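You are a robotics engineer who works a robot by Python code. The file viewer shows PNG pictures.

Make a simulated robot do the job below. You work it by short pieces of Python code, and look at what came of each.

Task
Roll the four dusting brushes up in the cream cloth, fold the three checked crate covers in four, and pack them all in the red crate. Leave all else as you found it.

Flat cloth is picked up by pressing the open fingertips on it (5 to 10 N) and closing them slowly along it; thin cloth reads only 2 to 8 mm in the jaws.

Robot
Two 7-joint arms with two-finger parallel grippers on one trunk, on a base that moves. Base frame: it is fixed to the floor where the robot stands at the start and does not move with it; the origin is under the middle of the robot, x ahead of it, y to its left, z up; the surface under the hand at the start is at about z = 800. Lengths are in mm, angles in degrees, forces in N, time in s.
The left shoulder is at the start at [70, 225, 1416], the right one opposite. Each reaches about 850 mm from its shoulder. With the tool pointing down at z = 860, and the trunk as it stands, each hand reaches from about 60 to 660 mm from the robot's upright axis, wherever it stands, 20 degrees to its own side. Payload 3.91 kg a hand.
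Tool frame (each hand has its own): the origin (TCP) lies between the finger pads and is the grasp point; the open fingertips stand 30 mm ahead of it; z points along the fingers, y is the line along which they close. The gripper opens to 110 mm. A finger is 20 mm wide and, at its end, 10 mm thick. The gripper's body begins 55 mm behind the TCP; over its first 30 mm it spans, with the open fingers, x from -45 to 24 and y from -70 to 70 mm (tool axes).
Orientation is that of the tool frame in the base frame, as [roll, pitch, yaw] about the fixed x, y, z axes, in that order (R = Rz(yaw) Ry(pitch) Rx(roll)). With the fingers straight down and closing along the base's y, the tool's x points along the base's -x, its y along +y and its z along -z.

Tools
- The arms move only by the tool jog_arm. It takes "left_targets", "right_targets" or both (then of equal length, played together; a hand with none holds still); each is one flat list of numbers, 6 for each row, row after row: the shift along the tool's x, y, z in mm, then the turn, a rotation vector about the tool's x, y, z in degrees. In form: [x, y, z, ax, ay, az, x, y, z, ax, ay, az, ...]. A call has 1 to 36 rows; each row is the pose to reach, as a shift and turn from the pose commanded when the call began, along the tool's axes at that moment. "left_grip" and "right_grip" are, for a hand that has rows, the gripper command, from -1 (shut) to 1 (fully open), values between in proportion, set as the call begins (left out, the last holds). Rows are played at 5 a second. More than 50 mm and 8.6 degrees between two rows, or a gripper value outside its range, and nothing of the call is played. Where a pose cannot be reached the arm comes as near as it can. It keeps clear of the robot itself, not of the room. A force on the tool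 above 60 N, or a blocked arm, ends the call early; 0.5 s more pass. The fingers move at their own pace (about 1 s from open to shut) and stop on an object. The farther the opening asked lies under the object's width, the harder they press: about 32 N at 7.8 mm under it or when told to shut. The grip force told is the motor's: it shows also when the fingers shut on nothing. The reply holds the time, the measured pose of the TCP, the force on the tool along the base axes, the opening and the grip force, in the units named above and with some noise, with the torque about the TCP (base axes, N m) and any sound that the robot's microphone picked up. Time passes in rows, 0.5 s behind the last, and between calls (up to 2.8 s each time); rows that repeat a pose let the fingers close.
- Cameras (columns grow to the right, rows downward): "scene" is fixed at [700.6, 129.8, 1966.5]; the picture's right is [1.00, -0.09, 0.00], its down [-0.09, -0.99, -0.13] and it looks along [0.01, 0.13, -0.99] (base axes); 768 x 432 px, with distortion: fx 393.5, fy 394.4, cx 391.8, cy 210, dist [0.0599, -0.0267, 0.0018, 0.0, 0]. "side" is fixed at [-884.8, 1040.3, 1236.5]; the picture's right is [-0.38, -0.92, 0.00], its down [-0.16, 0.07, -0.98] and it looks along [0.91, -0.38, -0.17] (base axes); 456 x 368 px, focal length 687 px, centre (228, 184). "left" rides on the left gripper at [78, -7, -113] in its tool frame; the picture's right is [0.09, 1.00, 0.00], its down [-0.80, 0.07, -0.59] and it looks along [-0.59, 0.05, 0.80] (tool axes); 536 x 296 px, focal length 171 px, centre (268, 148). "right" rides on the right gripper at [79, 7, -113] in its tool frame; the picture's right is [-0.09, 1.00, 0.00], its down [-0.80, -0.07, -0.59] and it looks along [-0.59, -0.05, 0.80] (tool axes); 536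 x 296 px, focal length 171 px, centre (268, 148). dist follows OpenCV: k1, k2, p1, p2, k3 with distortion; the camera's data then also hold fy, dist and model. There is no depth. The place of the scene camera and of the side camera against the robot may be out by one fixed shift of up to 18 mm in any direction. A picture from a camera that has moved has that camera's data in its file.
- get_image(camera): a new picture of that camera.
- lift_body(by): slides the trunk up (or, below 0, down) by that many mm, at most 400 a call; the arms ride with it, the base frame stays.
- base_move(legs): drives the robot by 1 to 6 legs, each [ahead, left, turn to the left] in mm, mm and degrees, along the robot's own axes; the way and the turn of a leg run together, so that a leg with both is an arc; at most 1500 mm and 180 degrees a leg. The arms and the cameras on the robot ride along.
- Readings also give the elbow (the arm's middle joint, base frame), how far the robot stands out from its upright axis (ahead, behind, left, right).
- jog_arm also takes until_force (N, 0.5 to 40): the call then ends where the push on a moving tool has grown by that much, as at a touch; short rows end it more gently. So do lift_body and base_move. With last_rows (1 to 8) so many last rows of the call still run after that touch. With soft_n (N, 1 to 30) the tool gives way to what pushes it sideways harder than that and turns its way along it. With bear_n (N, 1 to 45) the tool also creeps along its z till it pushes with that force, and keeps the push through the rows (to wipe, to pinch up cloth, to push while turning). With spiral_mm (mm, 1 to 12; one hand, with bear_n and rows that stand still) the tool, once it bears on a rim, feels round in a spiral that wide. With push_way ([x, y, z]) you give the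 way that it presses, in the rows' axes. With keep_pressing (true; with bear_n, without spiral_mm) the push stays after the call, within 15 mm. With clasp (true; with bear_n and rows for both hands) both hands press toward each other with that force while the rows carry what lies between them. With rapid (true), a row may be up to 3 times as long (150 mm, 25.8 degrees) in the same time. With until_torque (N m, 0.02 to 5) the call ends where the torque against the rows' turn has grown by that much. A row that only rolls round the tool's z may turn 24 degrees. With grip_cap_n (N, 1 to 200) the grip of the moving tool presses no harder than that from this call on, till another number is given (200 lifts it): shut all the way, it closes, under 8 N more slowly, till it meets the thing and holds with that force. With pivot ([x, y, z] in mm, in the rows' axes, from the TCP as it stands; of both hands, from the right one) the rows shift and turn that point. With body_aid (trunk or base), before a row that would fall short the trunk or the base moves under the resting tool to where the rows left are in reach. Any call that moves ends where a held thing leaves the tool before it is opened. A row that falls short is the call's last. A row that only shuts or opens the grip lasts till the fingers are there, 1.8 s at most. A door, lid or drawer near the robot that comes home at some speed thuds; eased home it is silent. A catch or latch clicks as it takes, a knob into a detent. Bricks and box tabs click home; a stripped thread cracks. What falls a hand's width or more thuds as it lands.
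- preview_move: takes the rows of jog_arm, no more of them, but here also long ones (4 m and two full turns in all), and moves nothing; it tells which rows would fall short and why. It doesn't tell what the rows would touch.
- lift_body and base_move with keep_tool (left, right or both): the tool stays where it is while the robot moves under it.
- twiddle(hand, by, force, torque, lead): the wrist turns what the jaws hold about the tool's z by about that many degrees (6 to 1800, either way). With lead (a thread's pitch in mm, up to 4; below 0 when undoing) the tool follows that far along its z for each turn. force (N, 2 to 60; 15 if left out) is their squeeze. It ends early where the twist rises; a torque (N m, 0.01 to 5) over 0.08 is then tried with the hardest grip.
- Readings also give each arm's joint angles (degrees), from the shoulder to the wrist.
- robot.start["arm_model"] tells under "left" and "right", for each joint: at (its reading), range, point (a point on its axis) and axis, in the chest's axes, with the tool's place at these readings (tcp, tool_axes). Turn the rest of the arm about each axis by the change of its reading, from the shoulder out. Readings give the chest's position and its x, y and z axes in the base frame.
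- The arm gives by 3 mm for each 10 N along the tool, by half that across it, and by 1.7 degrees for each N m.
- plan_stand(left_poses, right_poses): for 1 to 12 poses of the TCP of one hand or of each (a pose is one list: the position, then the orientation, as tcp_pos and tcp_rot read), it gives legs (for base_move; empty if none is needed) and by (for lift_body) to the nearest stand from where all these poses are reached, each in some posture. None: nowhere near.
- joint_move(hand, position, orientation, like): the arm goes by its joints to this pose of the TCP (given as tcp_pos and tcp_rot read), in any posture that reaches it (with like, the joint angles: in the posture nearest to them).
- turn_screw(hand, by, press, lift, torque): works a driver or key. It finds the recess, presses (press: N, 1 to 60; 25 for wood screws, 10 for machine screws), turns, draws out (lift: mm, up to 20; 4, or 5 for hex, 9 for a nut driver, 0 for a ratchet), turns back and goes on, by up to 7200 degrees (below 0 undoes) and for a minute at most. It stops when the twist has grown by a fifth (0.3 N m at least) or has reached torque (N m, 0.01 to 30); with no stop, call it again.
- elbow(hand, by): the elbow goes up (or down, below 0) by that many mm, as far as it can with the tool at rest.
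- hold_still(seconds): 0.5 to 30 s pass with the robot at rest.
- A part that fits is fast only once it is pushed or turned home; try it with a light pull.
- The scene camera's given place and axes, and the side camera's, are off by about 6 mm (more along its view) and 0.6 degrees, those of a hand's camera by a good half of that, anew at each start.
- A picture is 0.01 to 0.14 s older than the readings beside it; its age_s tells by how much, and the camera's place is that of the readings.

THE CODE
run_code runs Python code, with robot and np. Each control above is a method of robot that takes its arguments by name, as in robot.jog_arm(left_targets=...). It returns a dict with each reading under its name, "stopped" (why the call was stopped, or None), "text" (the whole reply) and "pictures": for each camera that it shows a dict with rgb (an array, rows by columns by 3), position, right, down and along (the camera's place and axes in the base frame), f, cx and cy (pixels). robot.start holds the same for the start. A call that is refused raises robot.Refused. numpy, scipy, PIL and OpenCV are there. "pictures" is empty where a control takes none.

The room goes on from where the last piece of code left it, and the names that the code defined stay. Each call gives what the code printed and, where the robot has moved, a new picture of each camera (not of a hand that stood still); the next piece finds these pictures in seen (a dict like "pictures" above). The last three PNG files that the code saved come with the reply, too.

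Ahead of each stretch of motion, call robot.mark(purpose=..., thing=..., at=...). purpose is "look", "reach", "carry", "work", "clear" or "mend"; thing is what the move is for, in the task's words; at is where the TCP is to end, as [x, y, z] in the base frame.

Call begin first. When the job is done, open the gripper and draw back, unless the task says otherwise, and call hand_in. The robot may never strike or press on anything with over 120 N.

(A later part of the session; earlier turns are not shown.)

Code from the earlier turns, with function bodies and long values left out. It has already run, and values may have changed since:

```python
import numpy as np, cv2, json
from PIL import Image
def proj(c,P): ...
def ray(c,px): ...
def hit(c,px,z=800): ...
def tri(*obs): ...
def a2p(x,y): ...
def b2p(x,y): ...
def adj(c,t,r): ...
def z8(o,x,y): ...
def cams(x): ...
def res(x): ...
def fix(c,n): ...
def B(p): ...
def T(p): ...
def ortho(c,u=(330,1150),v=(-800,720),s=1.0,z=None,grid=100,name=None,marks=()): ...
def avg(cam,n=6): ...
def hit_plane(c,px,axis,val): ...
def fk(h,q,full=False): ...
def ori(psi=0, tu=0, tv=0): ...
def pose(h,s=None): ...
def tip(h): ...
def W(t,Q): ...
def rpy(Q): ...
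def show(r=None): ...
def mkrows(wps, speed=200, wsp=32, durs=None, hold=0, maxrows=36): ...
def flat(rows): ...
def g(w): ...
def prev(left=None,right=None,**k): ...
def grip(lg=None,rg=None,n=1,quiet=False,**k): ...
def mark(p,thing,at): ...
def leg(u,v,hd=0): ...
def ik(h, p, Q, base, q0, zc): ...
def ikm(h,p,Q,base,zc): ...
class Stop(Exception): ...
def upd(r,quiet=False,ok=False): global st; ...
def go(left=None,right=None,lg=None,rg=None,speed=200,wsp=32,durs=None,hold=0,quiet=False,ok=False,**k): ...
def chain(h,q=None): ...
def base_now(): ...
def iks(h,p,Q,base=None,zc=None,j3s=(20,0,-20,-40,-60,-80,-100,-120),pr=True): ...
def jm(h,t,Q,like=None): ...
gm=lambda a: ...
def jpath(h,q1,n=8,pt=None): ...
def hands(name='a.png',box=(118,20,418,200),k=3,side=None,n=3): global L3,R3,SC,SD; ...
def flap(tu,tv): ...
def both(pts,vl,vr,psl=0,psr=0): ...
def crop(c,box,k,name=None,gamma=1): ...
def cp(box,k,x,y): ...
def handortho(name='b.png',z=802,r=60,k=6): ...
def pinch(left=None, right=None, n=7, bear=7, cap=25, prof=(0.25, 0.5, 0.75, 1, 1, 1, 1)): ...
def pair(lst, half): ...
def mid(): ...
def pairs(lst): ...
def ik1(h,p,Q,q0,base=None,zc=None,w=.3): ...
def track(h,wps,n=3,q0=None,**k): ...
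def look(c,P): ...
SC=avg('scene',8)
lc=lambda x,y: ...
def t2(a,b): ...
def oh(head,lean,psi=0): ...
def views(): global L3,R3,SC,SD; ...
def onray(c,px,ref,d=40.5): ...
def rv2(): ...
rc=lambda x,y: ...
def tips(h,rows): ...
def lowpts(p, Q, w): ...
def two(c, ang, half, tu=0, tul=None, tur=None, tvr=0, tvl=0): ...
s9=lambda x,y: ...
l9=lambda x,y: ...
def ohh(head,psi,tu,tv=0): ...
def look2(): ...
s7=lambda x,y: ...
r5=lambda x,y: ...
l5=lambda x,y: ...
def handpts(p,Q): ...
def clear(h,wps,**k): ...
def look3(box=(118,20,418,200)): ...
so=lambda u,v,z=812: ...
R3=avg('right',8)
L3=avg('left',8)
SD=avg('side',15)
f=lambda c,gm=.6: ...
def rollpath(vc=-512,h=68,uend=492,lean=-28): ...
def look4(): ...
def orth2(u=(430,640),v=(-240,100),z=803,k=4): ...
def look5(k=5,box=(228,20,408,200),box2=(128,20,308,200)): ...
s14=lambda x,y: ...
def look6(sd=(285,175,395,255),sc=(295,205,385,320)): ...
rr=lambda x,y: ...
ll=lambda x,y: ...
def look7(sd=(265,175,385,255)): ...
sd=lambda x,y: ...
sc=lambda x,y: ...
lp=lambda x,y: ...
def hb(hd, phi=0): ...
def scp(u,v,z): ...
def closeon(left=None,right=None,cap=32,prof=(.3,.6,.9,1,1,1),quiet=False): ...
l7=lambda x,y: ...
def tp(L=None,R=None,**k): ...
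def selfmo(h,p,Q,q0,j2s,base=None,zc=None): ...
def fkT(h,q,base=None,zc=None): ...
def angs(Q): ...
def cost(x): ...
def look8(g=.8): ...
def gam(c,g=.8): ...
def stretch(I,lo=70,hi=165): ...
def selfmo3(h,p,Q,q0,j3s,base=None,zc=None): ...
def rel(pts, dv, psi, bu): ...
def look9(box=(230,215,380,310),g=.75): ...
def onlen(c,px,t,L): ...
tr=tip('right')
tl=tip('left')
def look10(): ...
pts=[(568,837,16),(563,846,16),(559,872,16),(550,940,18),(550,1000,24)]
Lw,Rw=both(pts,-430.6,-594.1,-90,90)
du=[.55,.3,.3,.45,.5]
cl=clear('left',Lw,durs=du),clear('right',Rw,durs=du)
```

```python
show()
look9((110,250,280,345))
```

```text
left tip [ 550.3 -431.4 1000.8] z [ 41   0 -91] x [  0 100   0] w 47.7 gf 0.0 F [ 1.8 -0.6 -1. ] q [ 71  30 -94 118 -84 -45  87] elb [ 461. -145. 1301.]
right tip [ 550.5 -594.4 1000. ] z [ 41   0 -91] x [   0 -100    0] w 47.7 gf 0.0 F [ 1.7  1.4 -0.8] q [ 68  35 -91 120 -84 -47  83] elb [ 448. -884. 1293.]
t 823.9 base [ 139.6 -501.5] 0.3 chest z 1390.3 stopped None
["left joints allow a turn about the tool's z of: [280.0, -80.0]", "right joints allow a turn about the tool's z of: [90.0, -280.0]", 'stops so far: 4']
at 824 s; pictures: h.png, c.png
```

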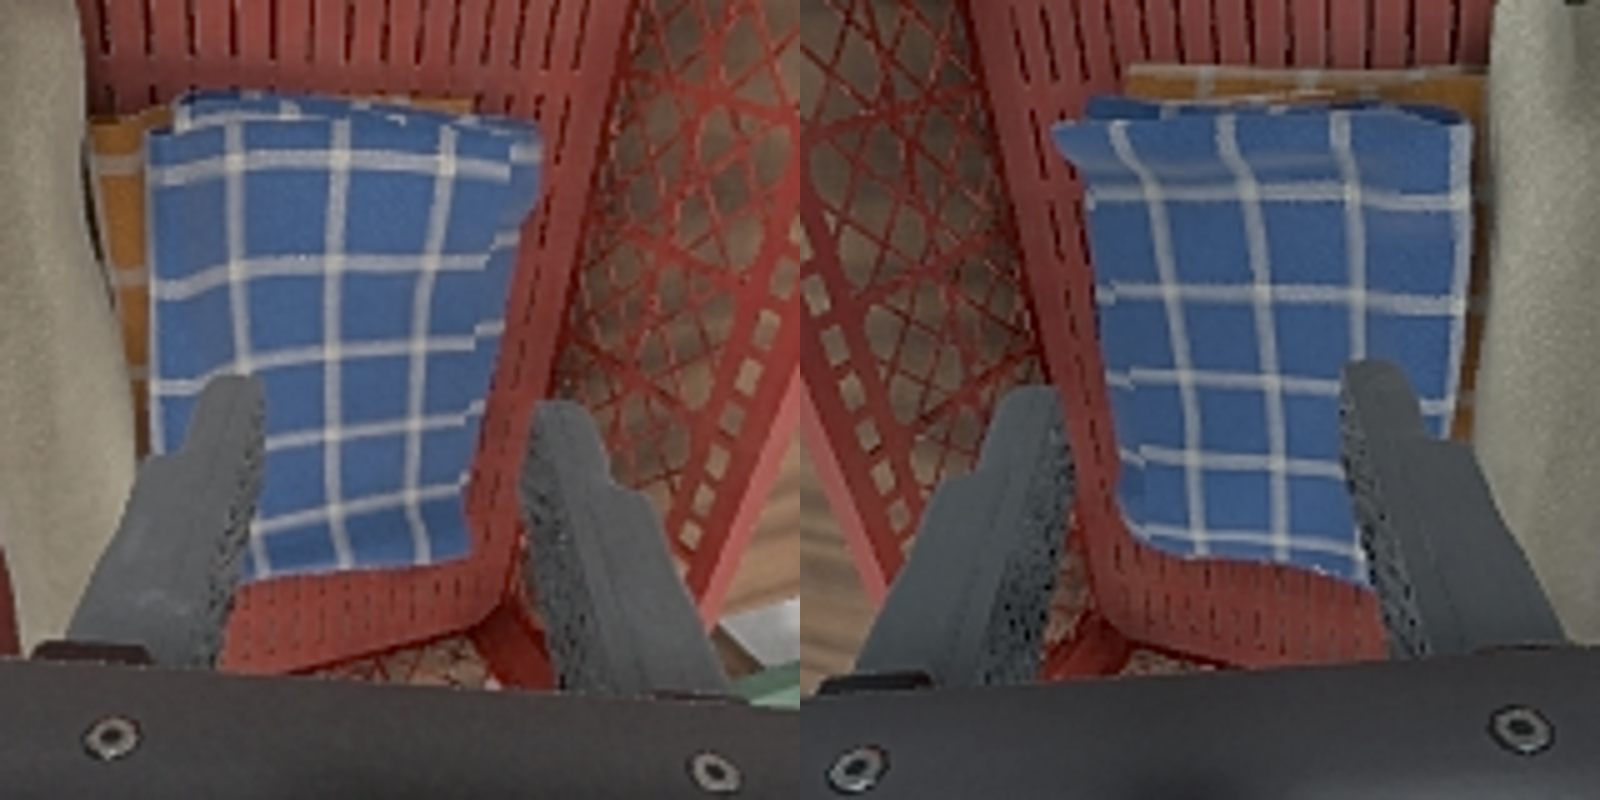

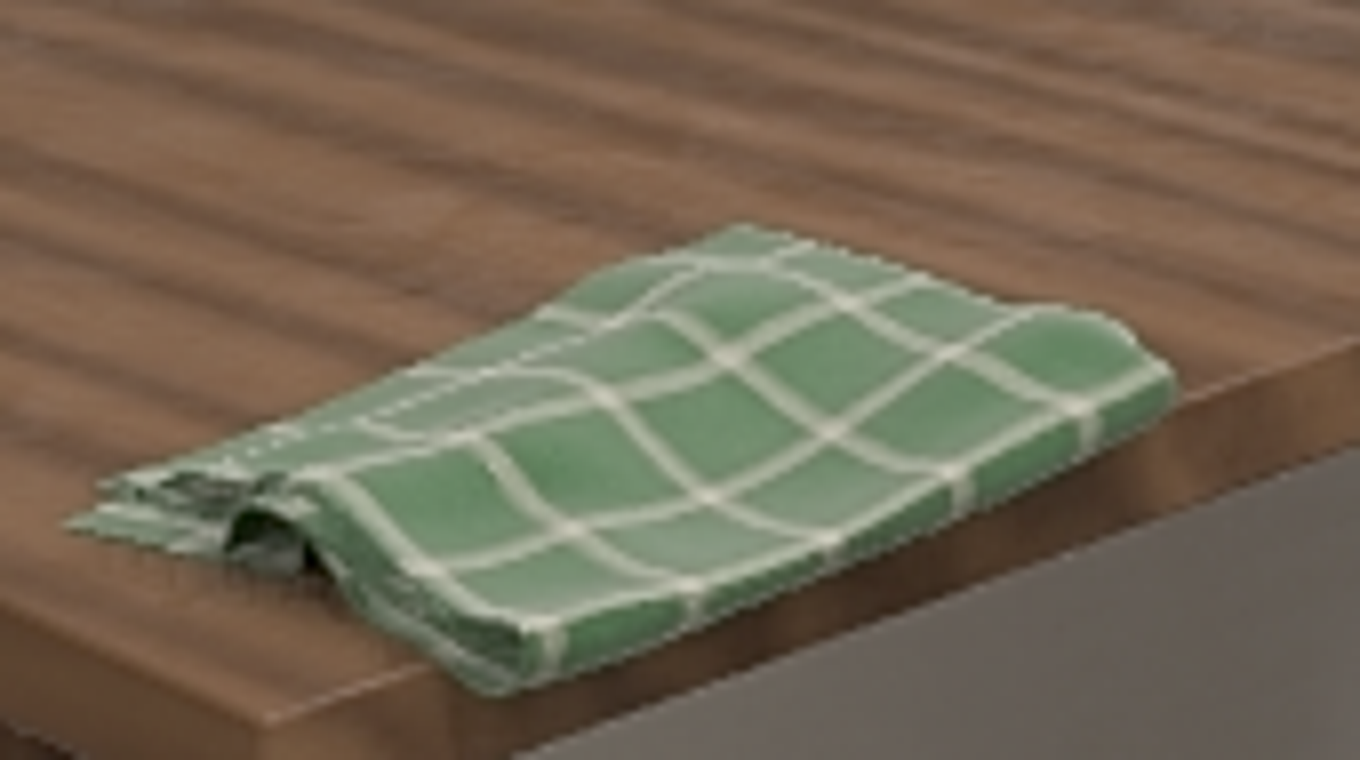

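```python
ortho(SC,(300,560),(400,700),4,z=808,grid=50,name='o.png')
Image.fromarray(SC['rgb'].astype('u1')).resize((1536,864),Image.BICUBIC).save('a.png')
Image.fromarray(SD['rgb'].astype('u1')).resize((1368,1104),Image.BICUBIC).save('s.png')
print(leg(-160,545,0))
```

```text
[-296.8940699512196, 1047.2519223174302, -0.3000000000000007]
at 824 s; pictures: o.png, a.png, s.png
```

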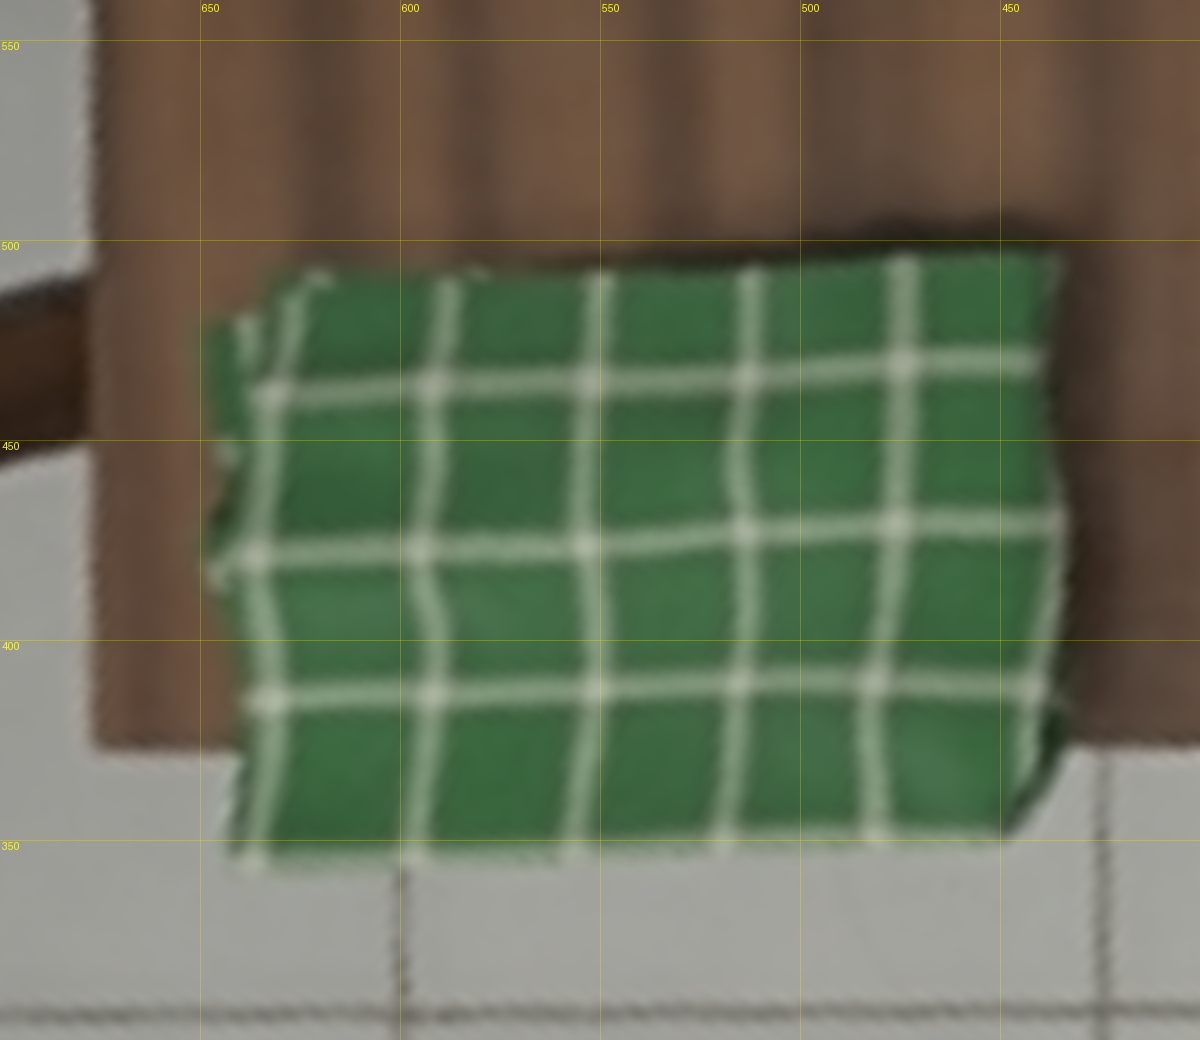

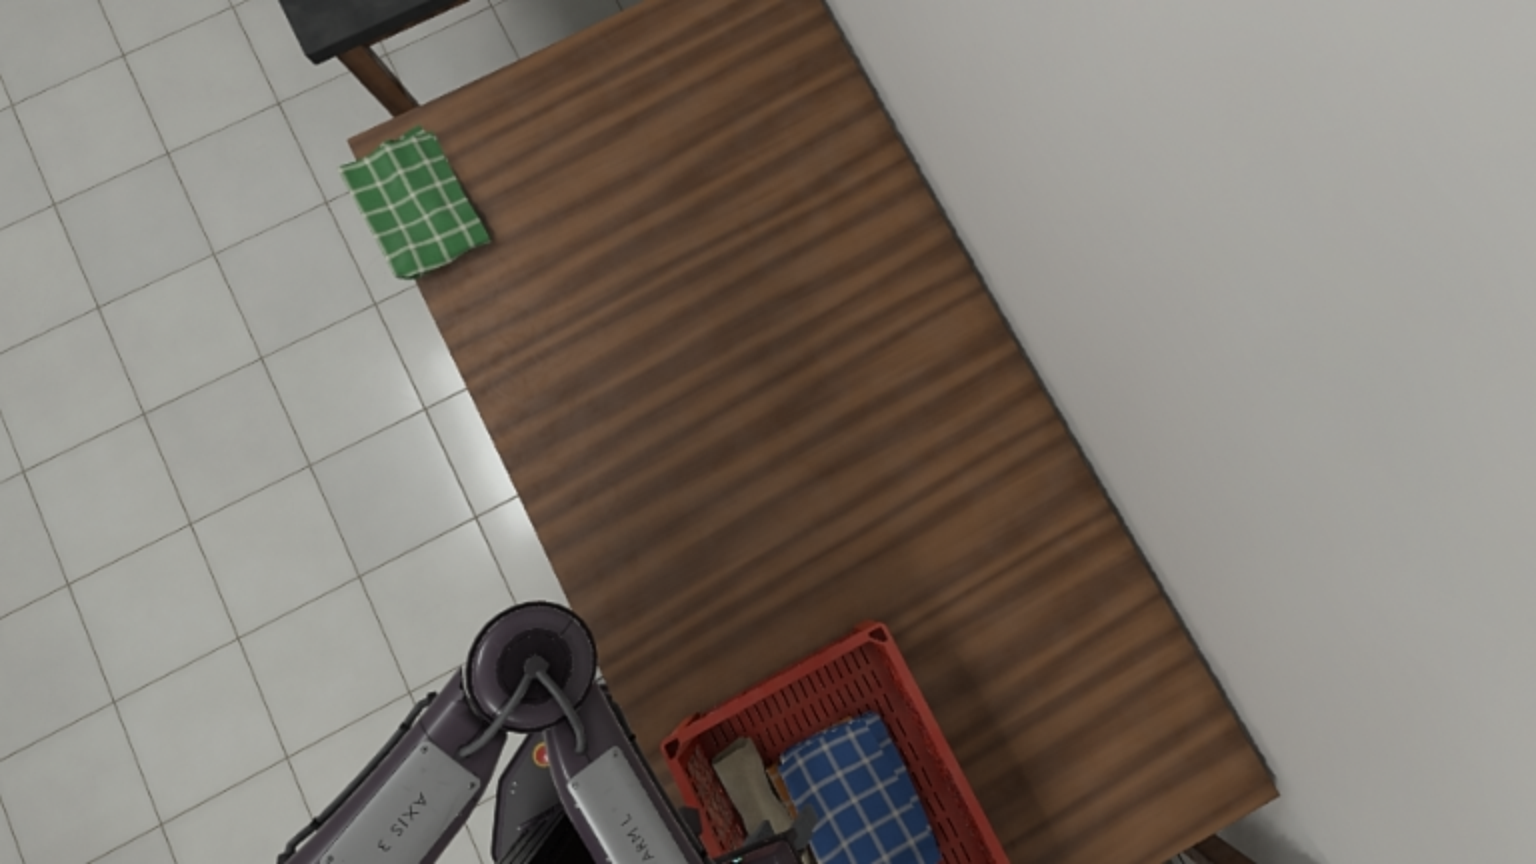

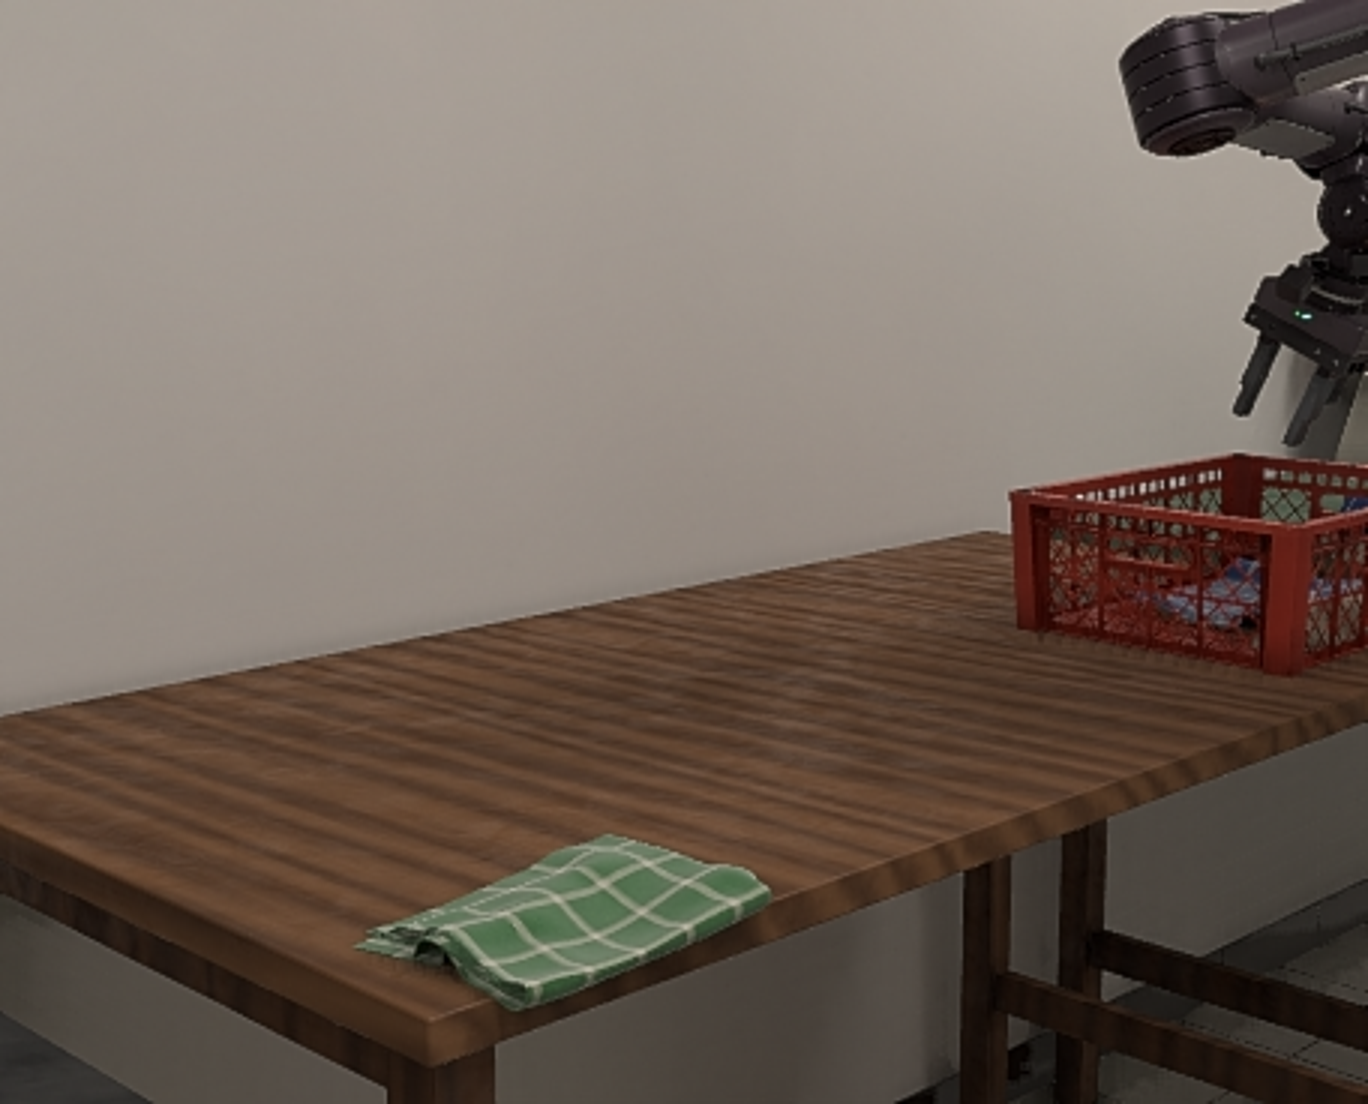

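```python
mark('reach','green checked crate cover',(330,543,805))
upd(robot.base_move(legs=[leg(-160,543,0)]))
vl,vr=623,463
L,R=both([(268,985,28),(300,915,46),(318,835,54),(322,799,55)],vl,vr,-90,90)
print(tp(L,R,speed=260,wsp=36))
go(L,R,lg=48,rg=48,speed=260,wsp=36)
look9((110,200,340,360))
```

```text
left tip [ 255.   609.2 1000.3] z [ 41   0 -91] x [  1 100   0] w 47.7 gf 0.0 F [ 0.6  0.9 -2.9] q [ 71  30 -94 118 -84 -45  87] elb [ 167.  898. 1301.]
right tip [ 253.9  445.9 1000.2] z [ 41   0 -91] x [  -1 -100    0] w 47.7 gf 0.0 F [ 2.1  2.3 -0.8] q [ 68  35 -91 120 -84 -47  83] elb [ 149.  158. 1293.]
t 829.8 base [-161.   542.8] -0.1 chest z 1390.4 stopped None
['stops so far: 4']
(9, 'every row is in reach')
left tip [321.5 622.5 799. ] z [ 82   0 -58] x [  0 100   0] w 47.7 gf 0.1 F [ 3.5 -1.7 -0.9] q [  61   10 -147   79   14  -68   43] elb [ 164.  808. 1233.]
right tip [321.8 464.6 799.4] z [ 82   0 -58] x [   1 -100    0] w 47.7 gf 0.0 F [3.1 2.2 0.7] q [  62    9 -147   79   11  -68   46] elb [ 166.  279. 1234.]
t 832.1 base [-160.9  542.9] -0.1 chest z 1390.3 stopped None
["left joints allow a turn about the tool's z of: [210.0, -260.0]", "right joints allow a turn about the tool's z of: [260.0, -220.0]", 'stops so far: 4']
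at 832 s; pictures: scene, right, left, side, h.png, c.png
```

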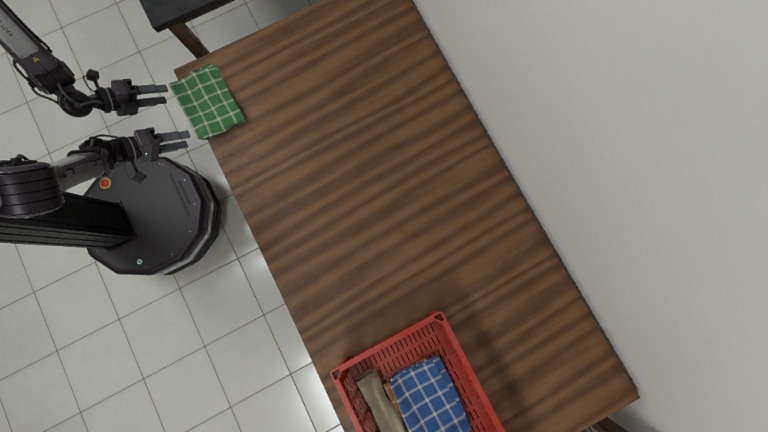

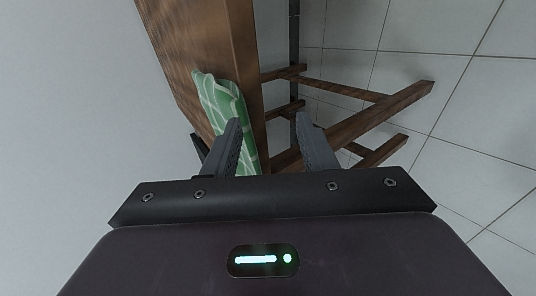

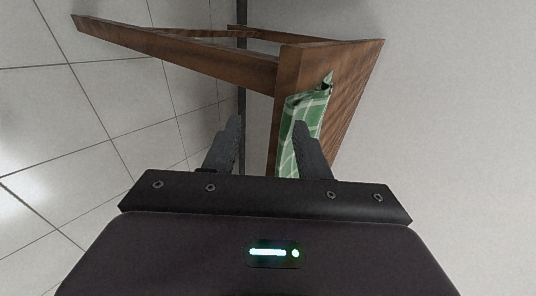

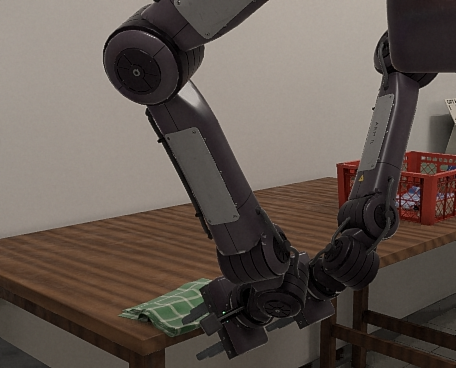

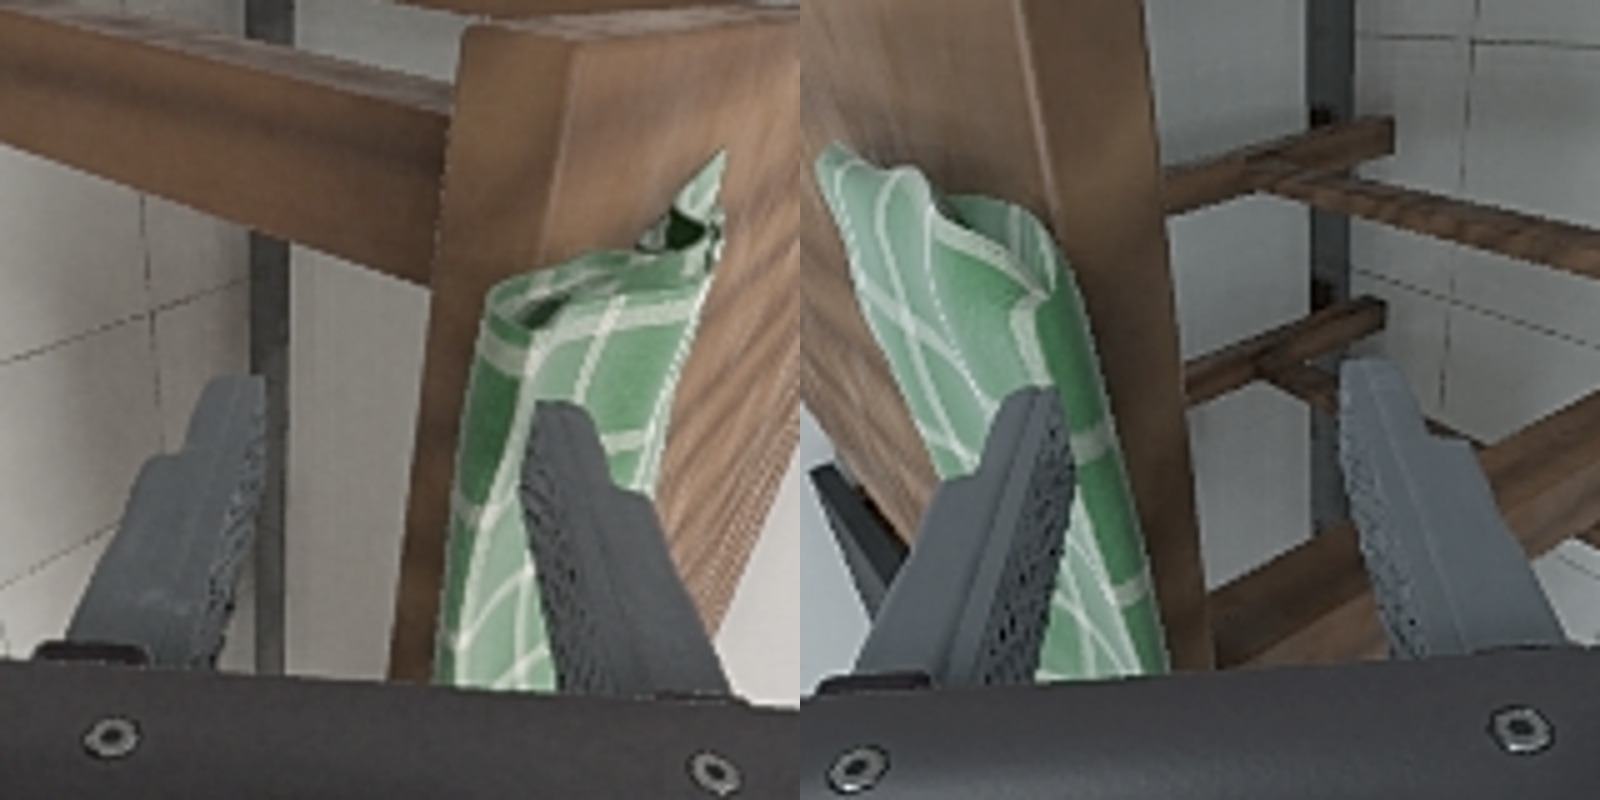

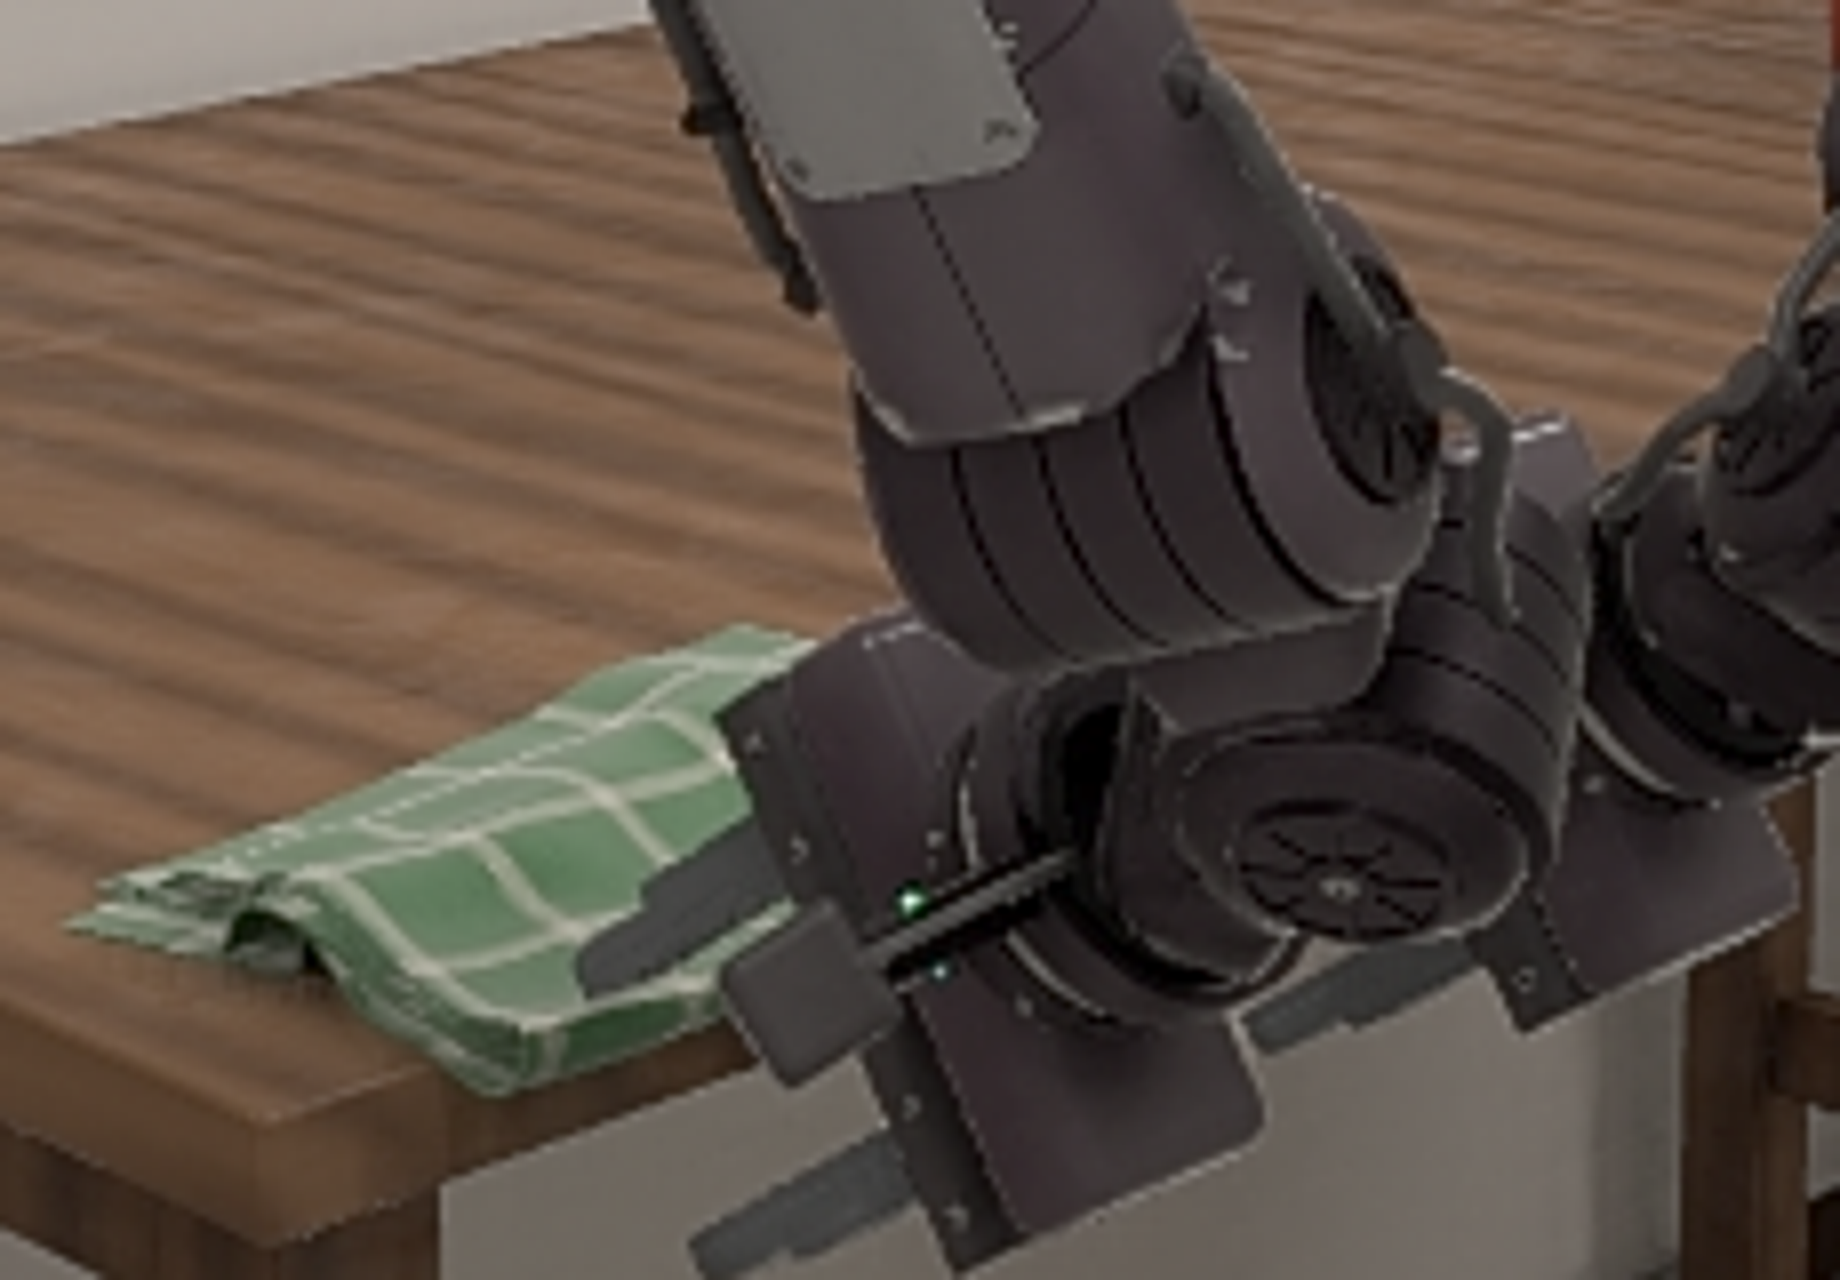

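```python
import builtins
def hp(side,x,y): return (188+(x-(800 if side=='r' else 0))/5,40+y/5)
for nm,p in (('R top corner',(1048,292)),('R bulge',(925,180)),('R bottom',(1075,275)),('R lower layer',(1020,208))):
    for v in (440,448,456):
        print(nm,v,hit_plane(R3,hp('r',*p),1,v).round(1))
for nm,p in (('L top corner',(530,332)),('L bottom corner',(488,300))):
    for v in (638,643): print(nm,v,hit_plane(L3,hp('l',*p),1,v).round(1))
for p in ((1078,410),(1085,447)):
    print('side', [hit_plane(SD,(110+p[0]/8,250+p[1]/8),0,u).round(1) for u in (348,352)])
for p in ((545,630),(545,670)):
    print('side', [hit_plane(SD,(110+p[0]/8,250+p[1]/8),0,u).round(1) for u in (343,347)])
ortho(SC,(280,520),(400,700),4,z=808,grid=50,name='o.png')
```

```text
R top corner 440 [345.1 440.  815. ]
R top corner 448 [366.3 448.  806. ]
R top corner 456 [387.5 456.  797. ]
R bulge 440 [451.  440.  799.4]
R bulge 448 [487.7 448.  788.1]
R bulge 456 [524.5 456.  776.8]
R bottom 440 [349.4 440.  807.1]
R bottom 448 [371.2 448.  796.9]
R bottom 456 [392.9 456.  786.7]
R lower layer 440 [401.8 440.  793.8]
R lower layer 448 [431.3 448.  781.7]
R lower layer 456 [460.9 456.  769.5]
L top corner 638 [346.1 638.  811.3]
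L top corner 643 [334.6 643.  816.5]
L bottom corner 638 [354.5 638.  797. ]
L bottom corner 643 [342.3 643.  803.2]
side [array([348. , 481.9, 817.4]), array([352. , 477.8, 815.4])]
side [array([348. , 479.7, 808.6]), array([352. , 475.6, 806.5])]
side [array([343. , 635.8, 812.6]), array([347. , 632.4, 810.5])]
side [array([343. , 636. , 804.4]), array([347. , 632.6, 802.3])]
at 832 s; pictures: o.png
```

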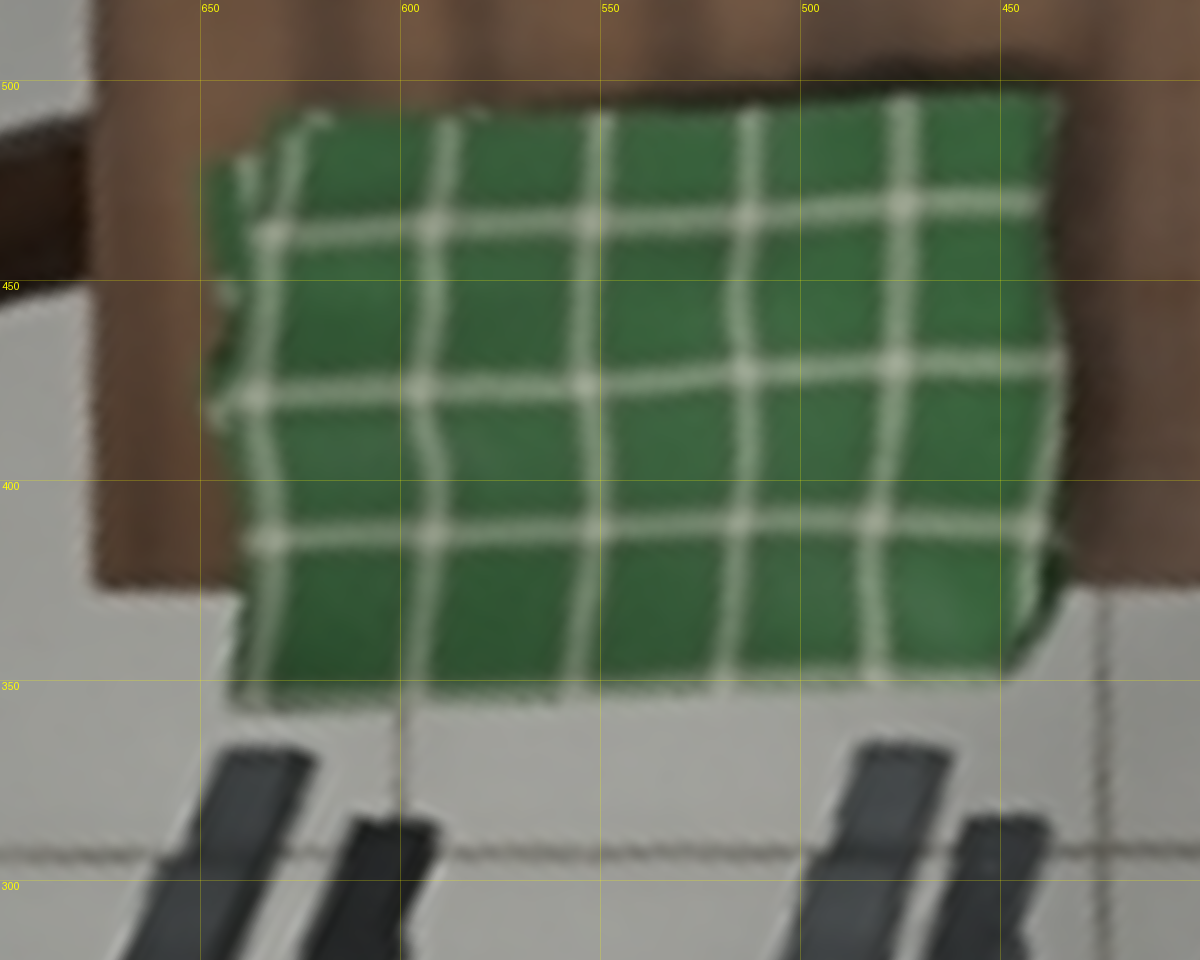

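```python
mark('reach','green checked crate cover',(371,543,810))
L,_=both([(350,801,55),(369,802,55)],622,464,-90,90)
_,R=both([(351,804,55),(372,805,55)],622,464,-90,90)
go(L,R,durs=[.35,.45],quiet=True)
closeon(left=(1,0,7),right=(1,0,6),cap=200,prof=(.2,.5,.8,1,1,1))
look9((110,200,340,360))
```

```text
left tip [370.2 623.  809.5] z [ 82  -1 -57] x [  0 100  -1] w 4.2 gf 31.7 F [ 2.2 -2.2 -3. ] q [  56   17 -134   74   22  -59   23] elb [ 147.  840. 1218.]
right tip [373.3 463.3 810.9] z [ 82  -1 -57] x [  -1 -100    0] w 3.3 gf 32.4 F [ 2.4  2.4 -0.8] q [  59   14 -136   74   16  -60   30] elb [ 155.  254. 1225.]
t 835.1 base [-160.9  542.9] -0.1 chest z 1390.6 stopped None
["left joints allow a turn about the tool's z of: [230.0, -260.0]", "right joints allow a turn about the tool's z of: [260.0, -230.0]", 'stops so far: 4']
at 835 s; pictures: scene, right, left, side, h.png, c.png
```

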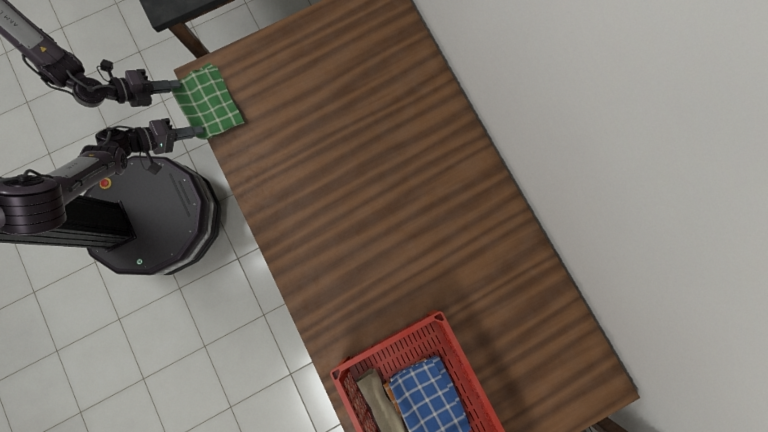

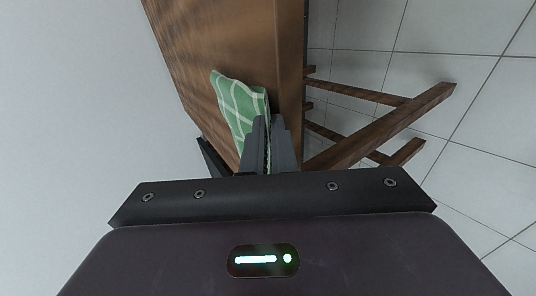

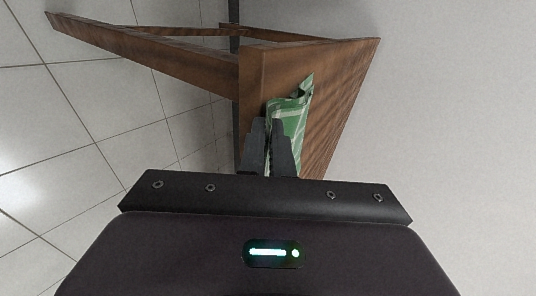

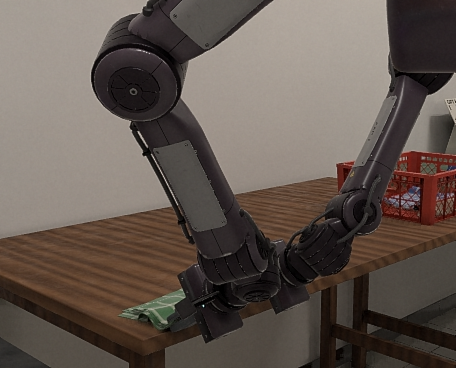

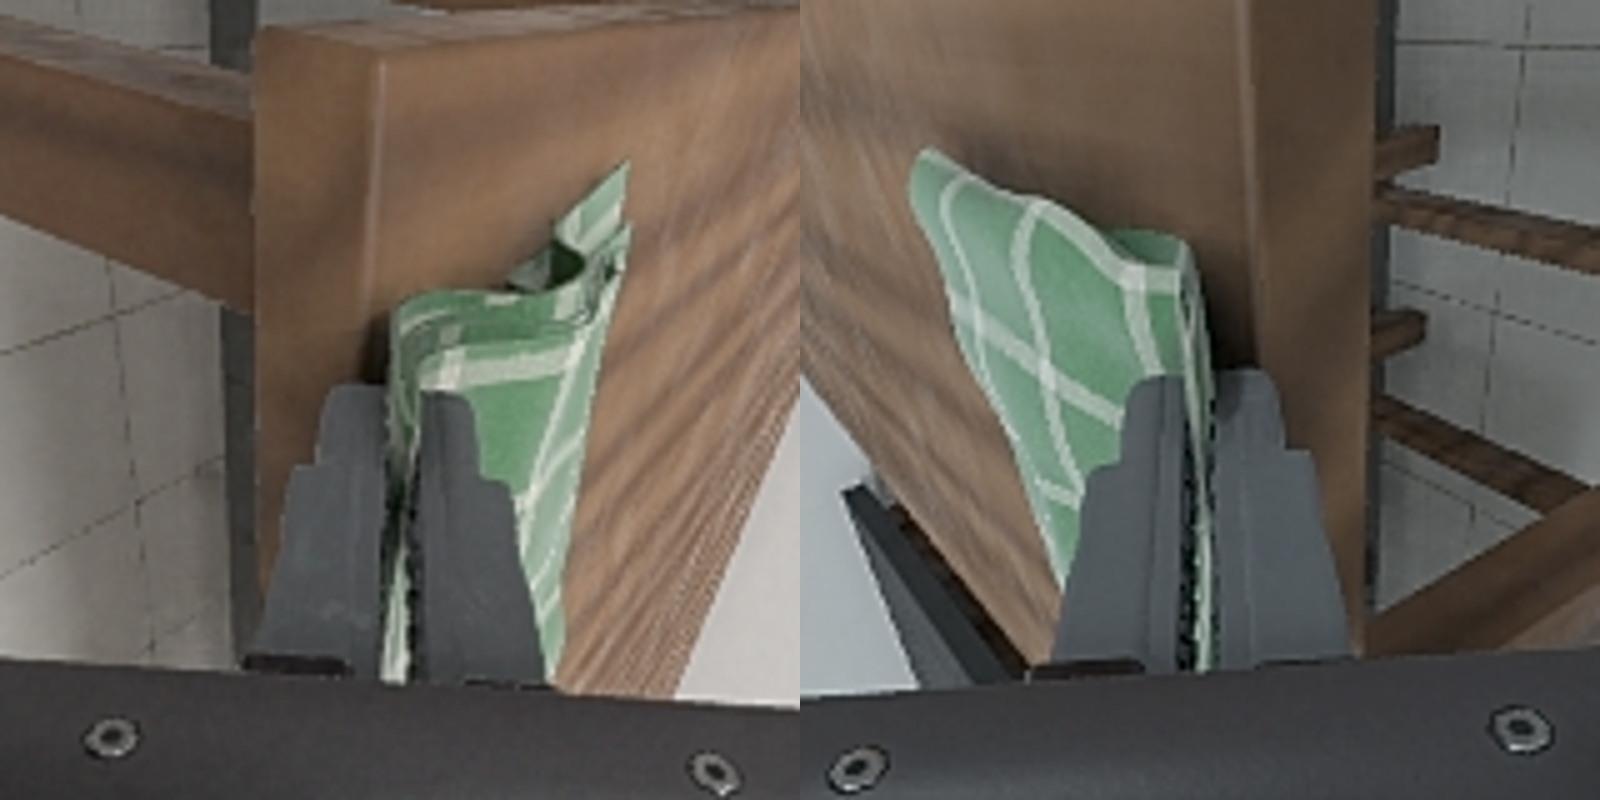

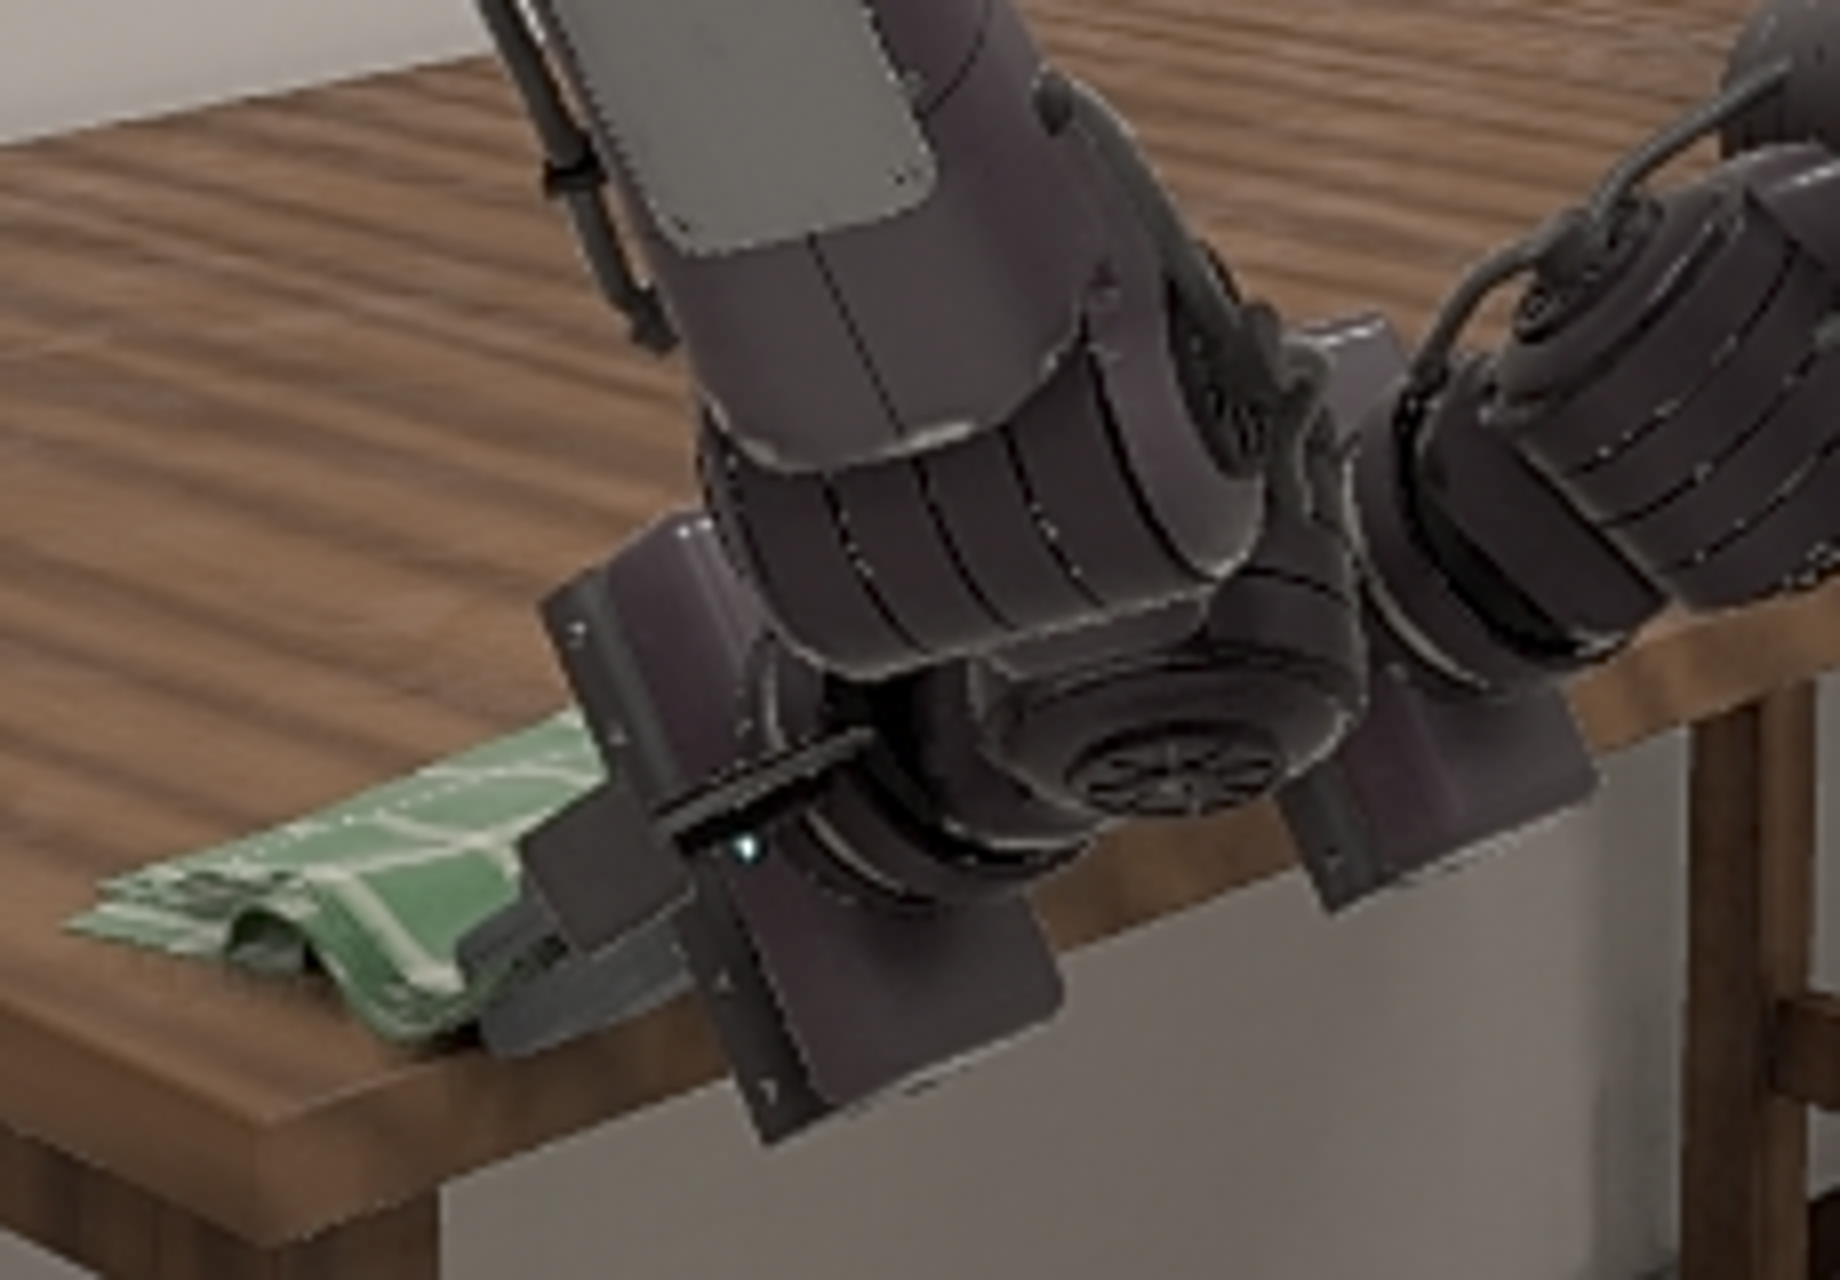

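```python
mark('carry','green checked crate cover',(570,-512,870))
L,R=both([(385,850,55),(406,935,56),(398,1090,56)],623,463,-90,90)
print(tp(L,R,durs=[.5,.65,1.0]))
go(L,R,durs=[.5,.65,1.0])
look9((110,60,340,330))
```

```text
(11, 'every row is in reach')
left tip [ 397.2  621.3 1089.1] z [ 83   0 -56] x [  0 100   0] w 4.2 gf 32.2 F [ 3.4 -2.9 -0.5] q [ 58  44 -84 118 -21 -74  16] elb [ 109.  957. 1269.]
right tip [ 398.3  461.7 1090. ] z [ 83   0 -56] x [   0 -100   -1] w 3.3 gf 32.5 F [ 2.8  1.5 -2.4] q [ 61  43 -86 118 -28 -73  24] elb [ 118.  126. 1279.]
t 838.6 base [-160.9  542.9] -0.1 chest z 1390.1 stopped None
["left joints allow a turn about the tool's z of: [280.0, -290.0]", "right joints allow a turn about the tool's z of: [290.0, -280.0]", 'stops so far: 4']
at 840 s; pictures: scene, right, left, side, h.png
```

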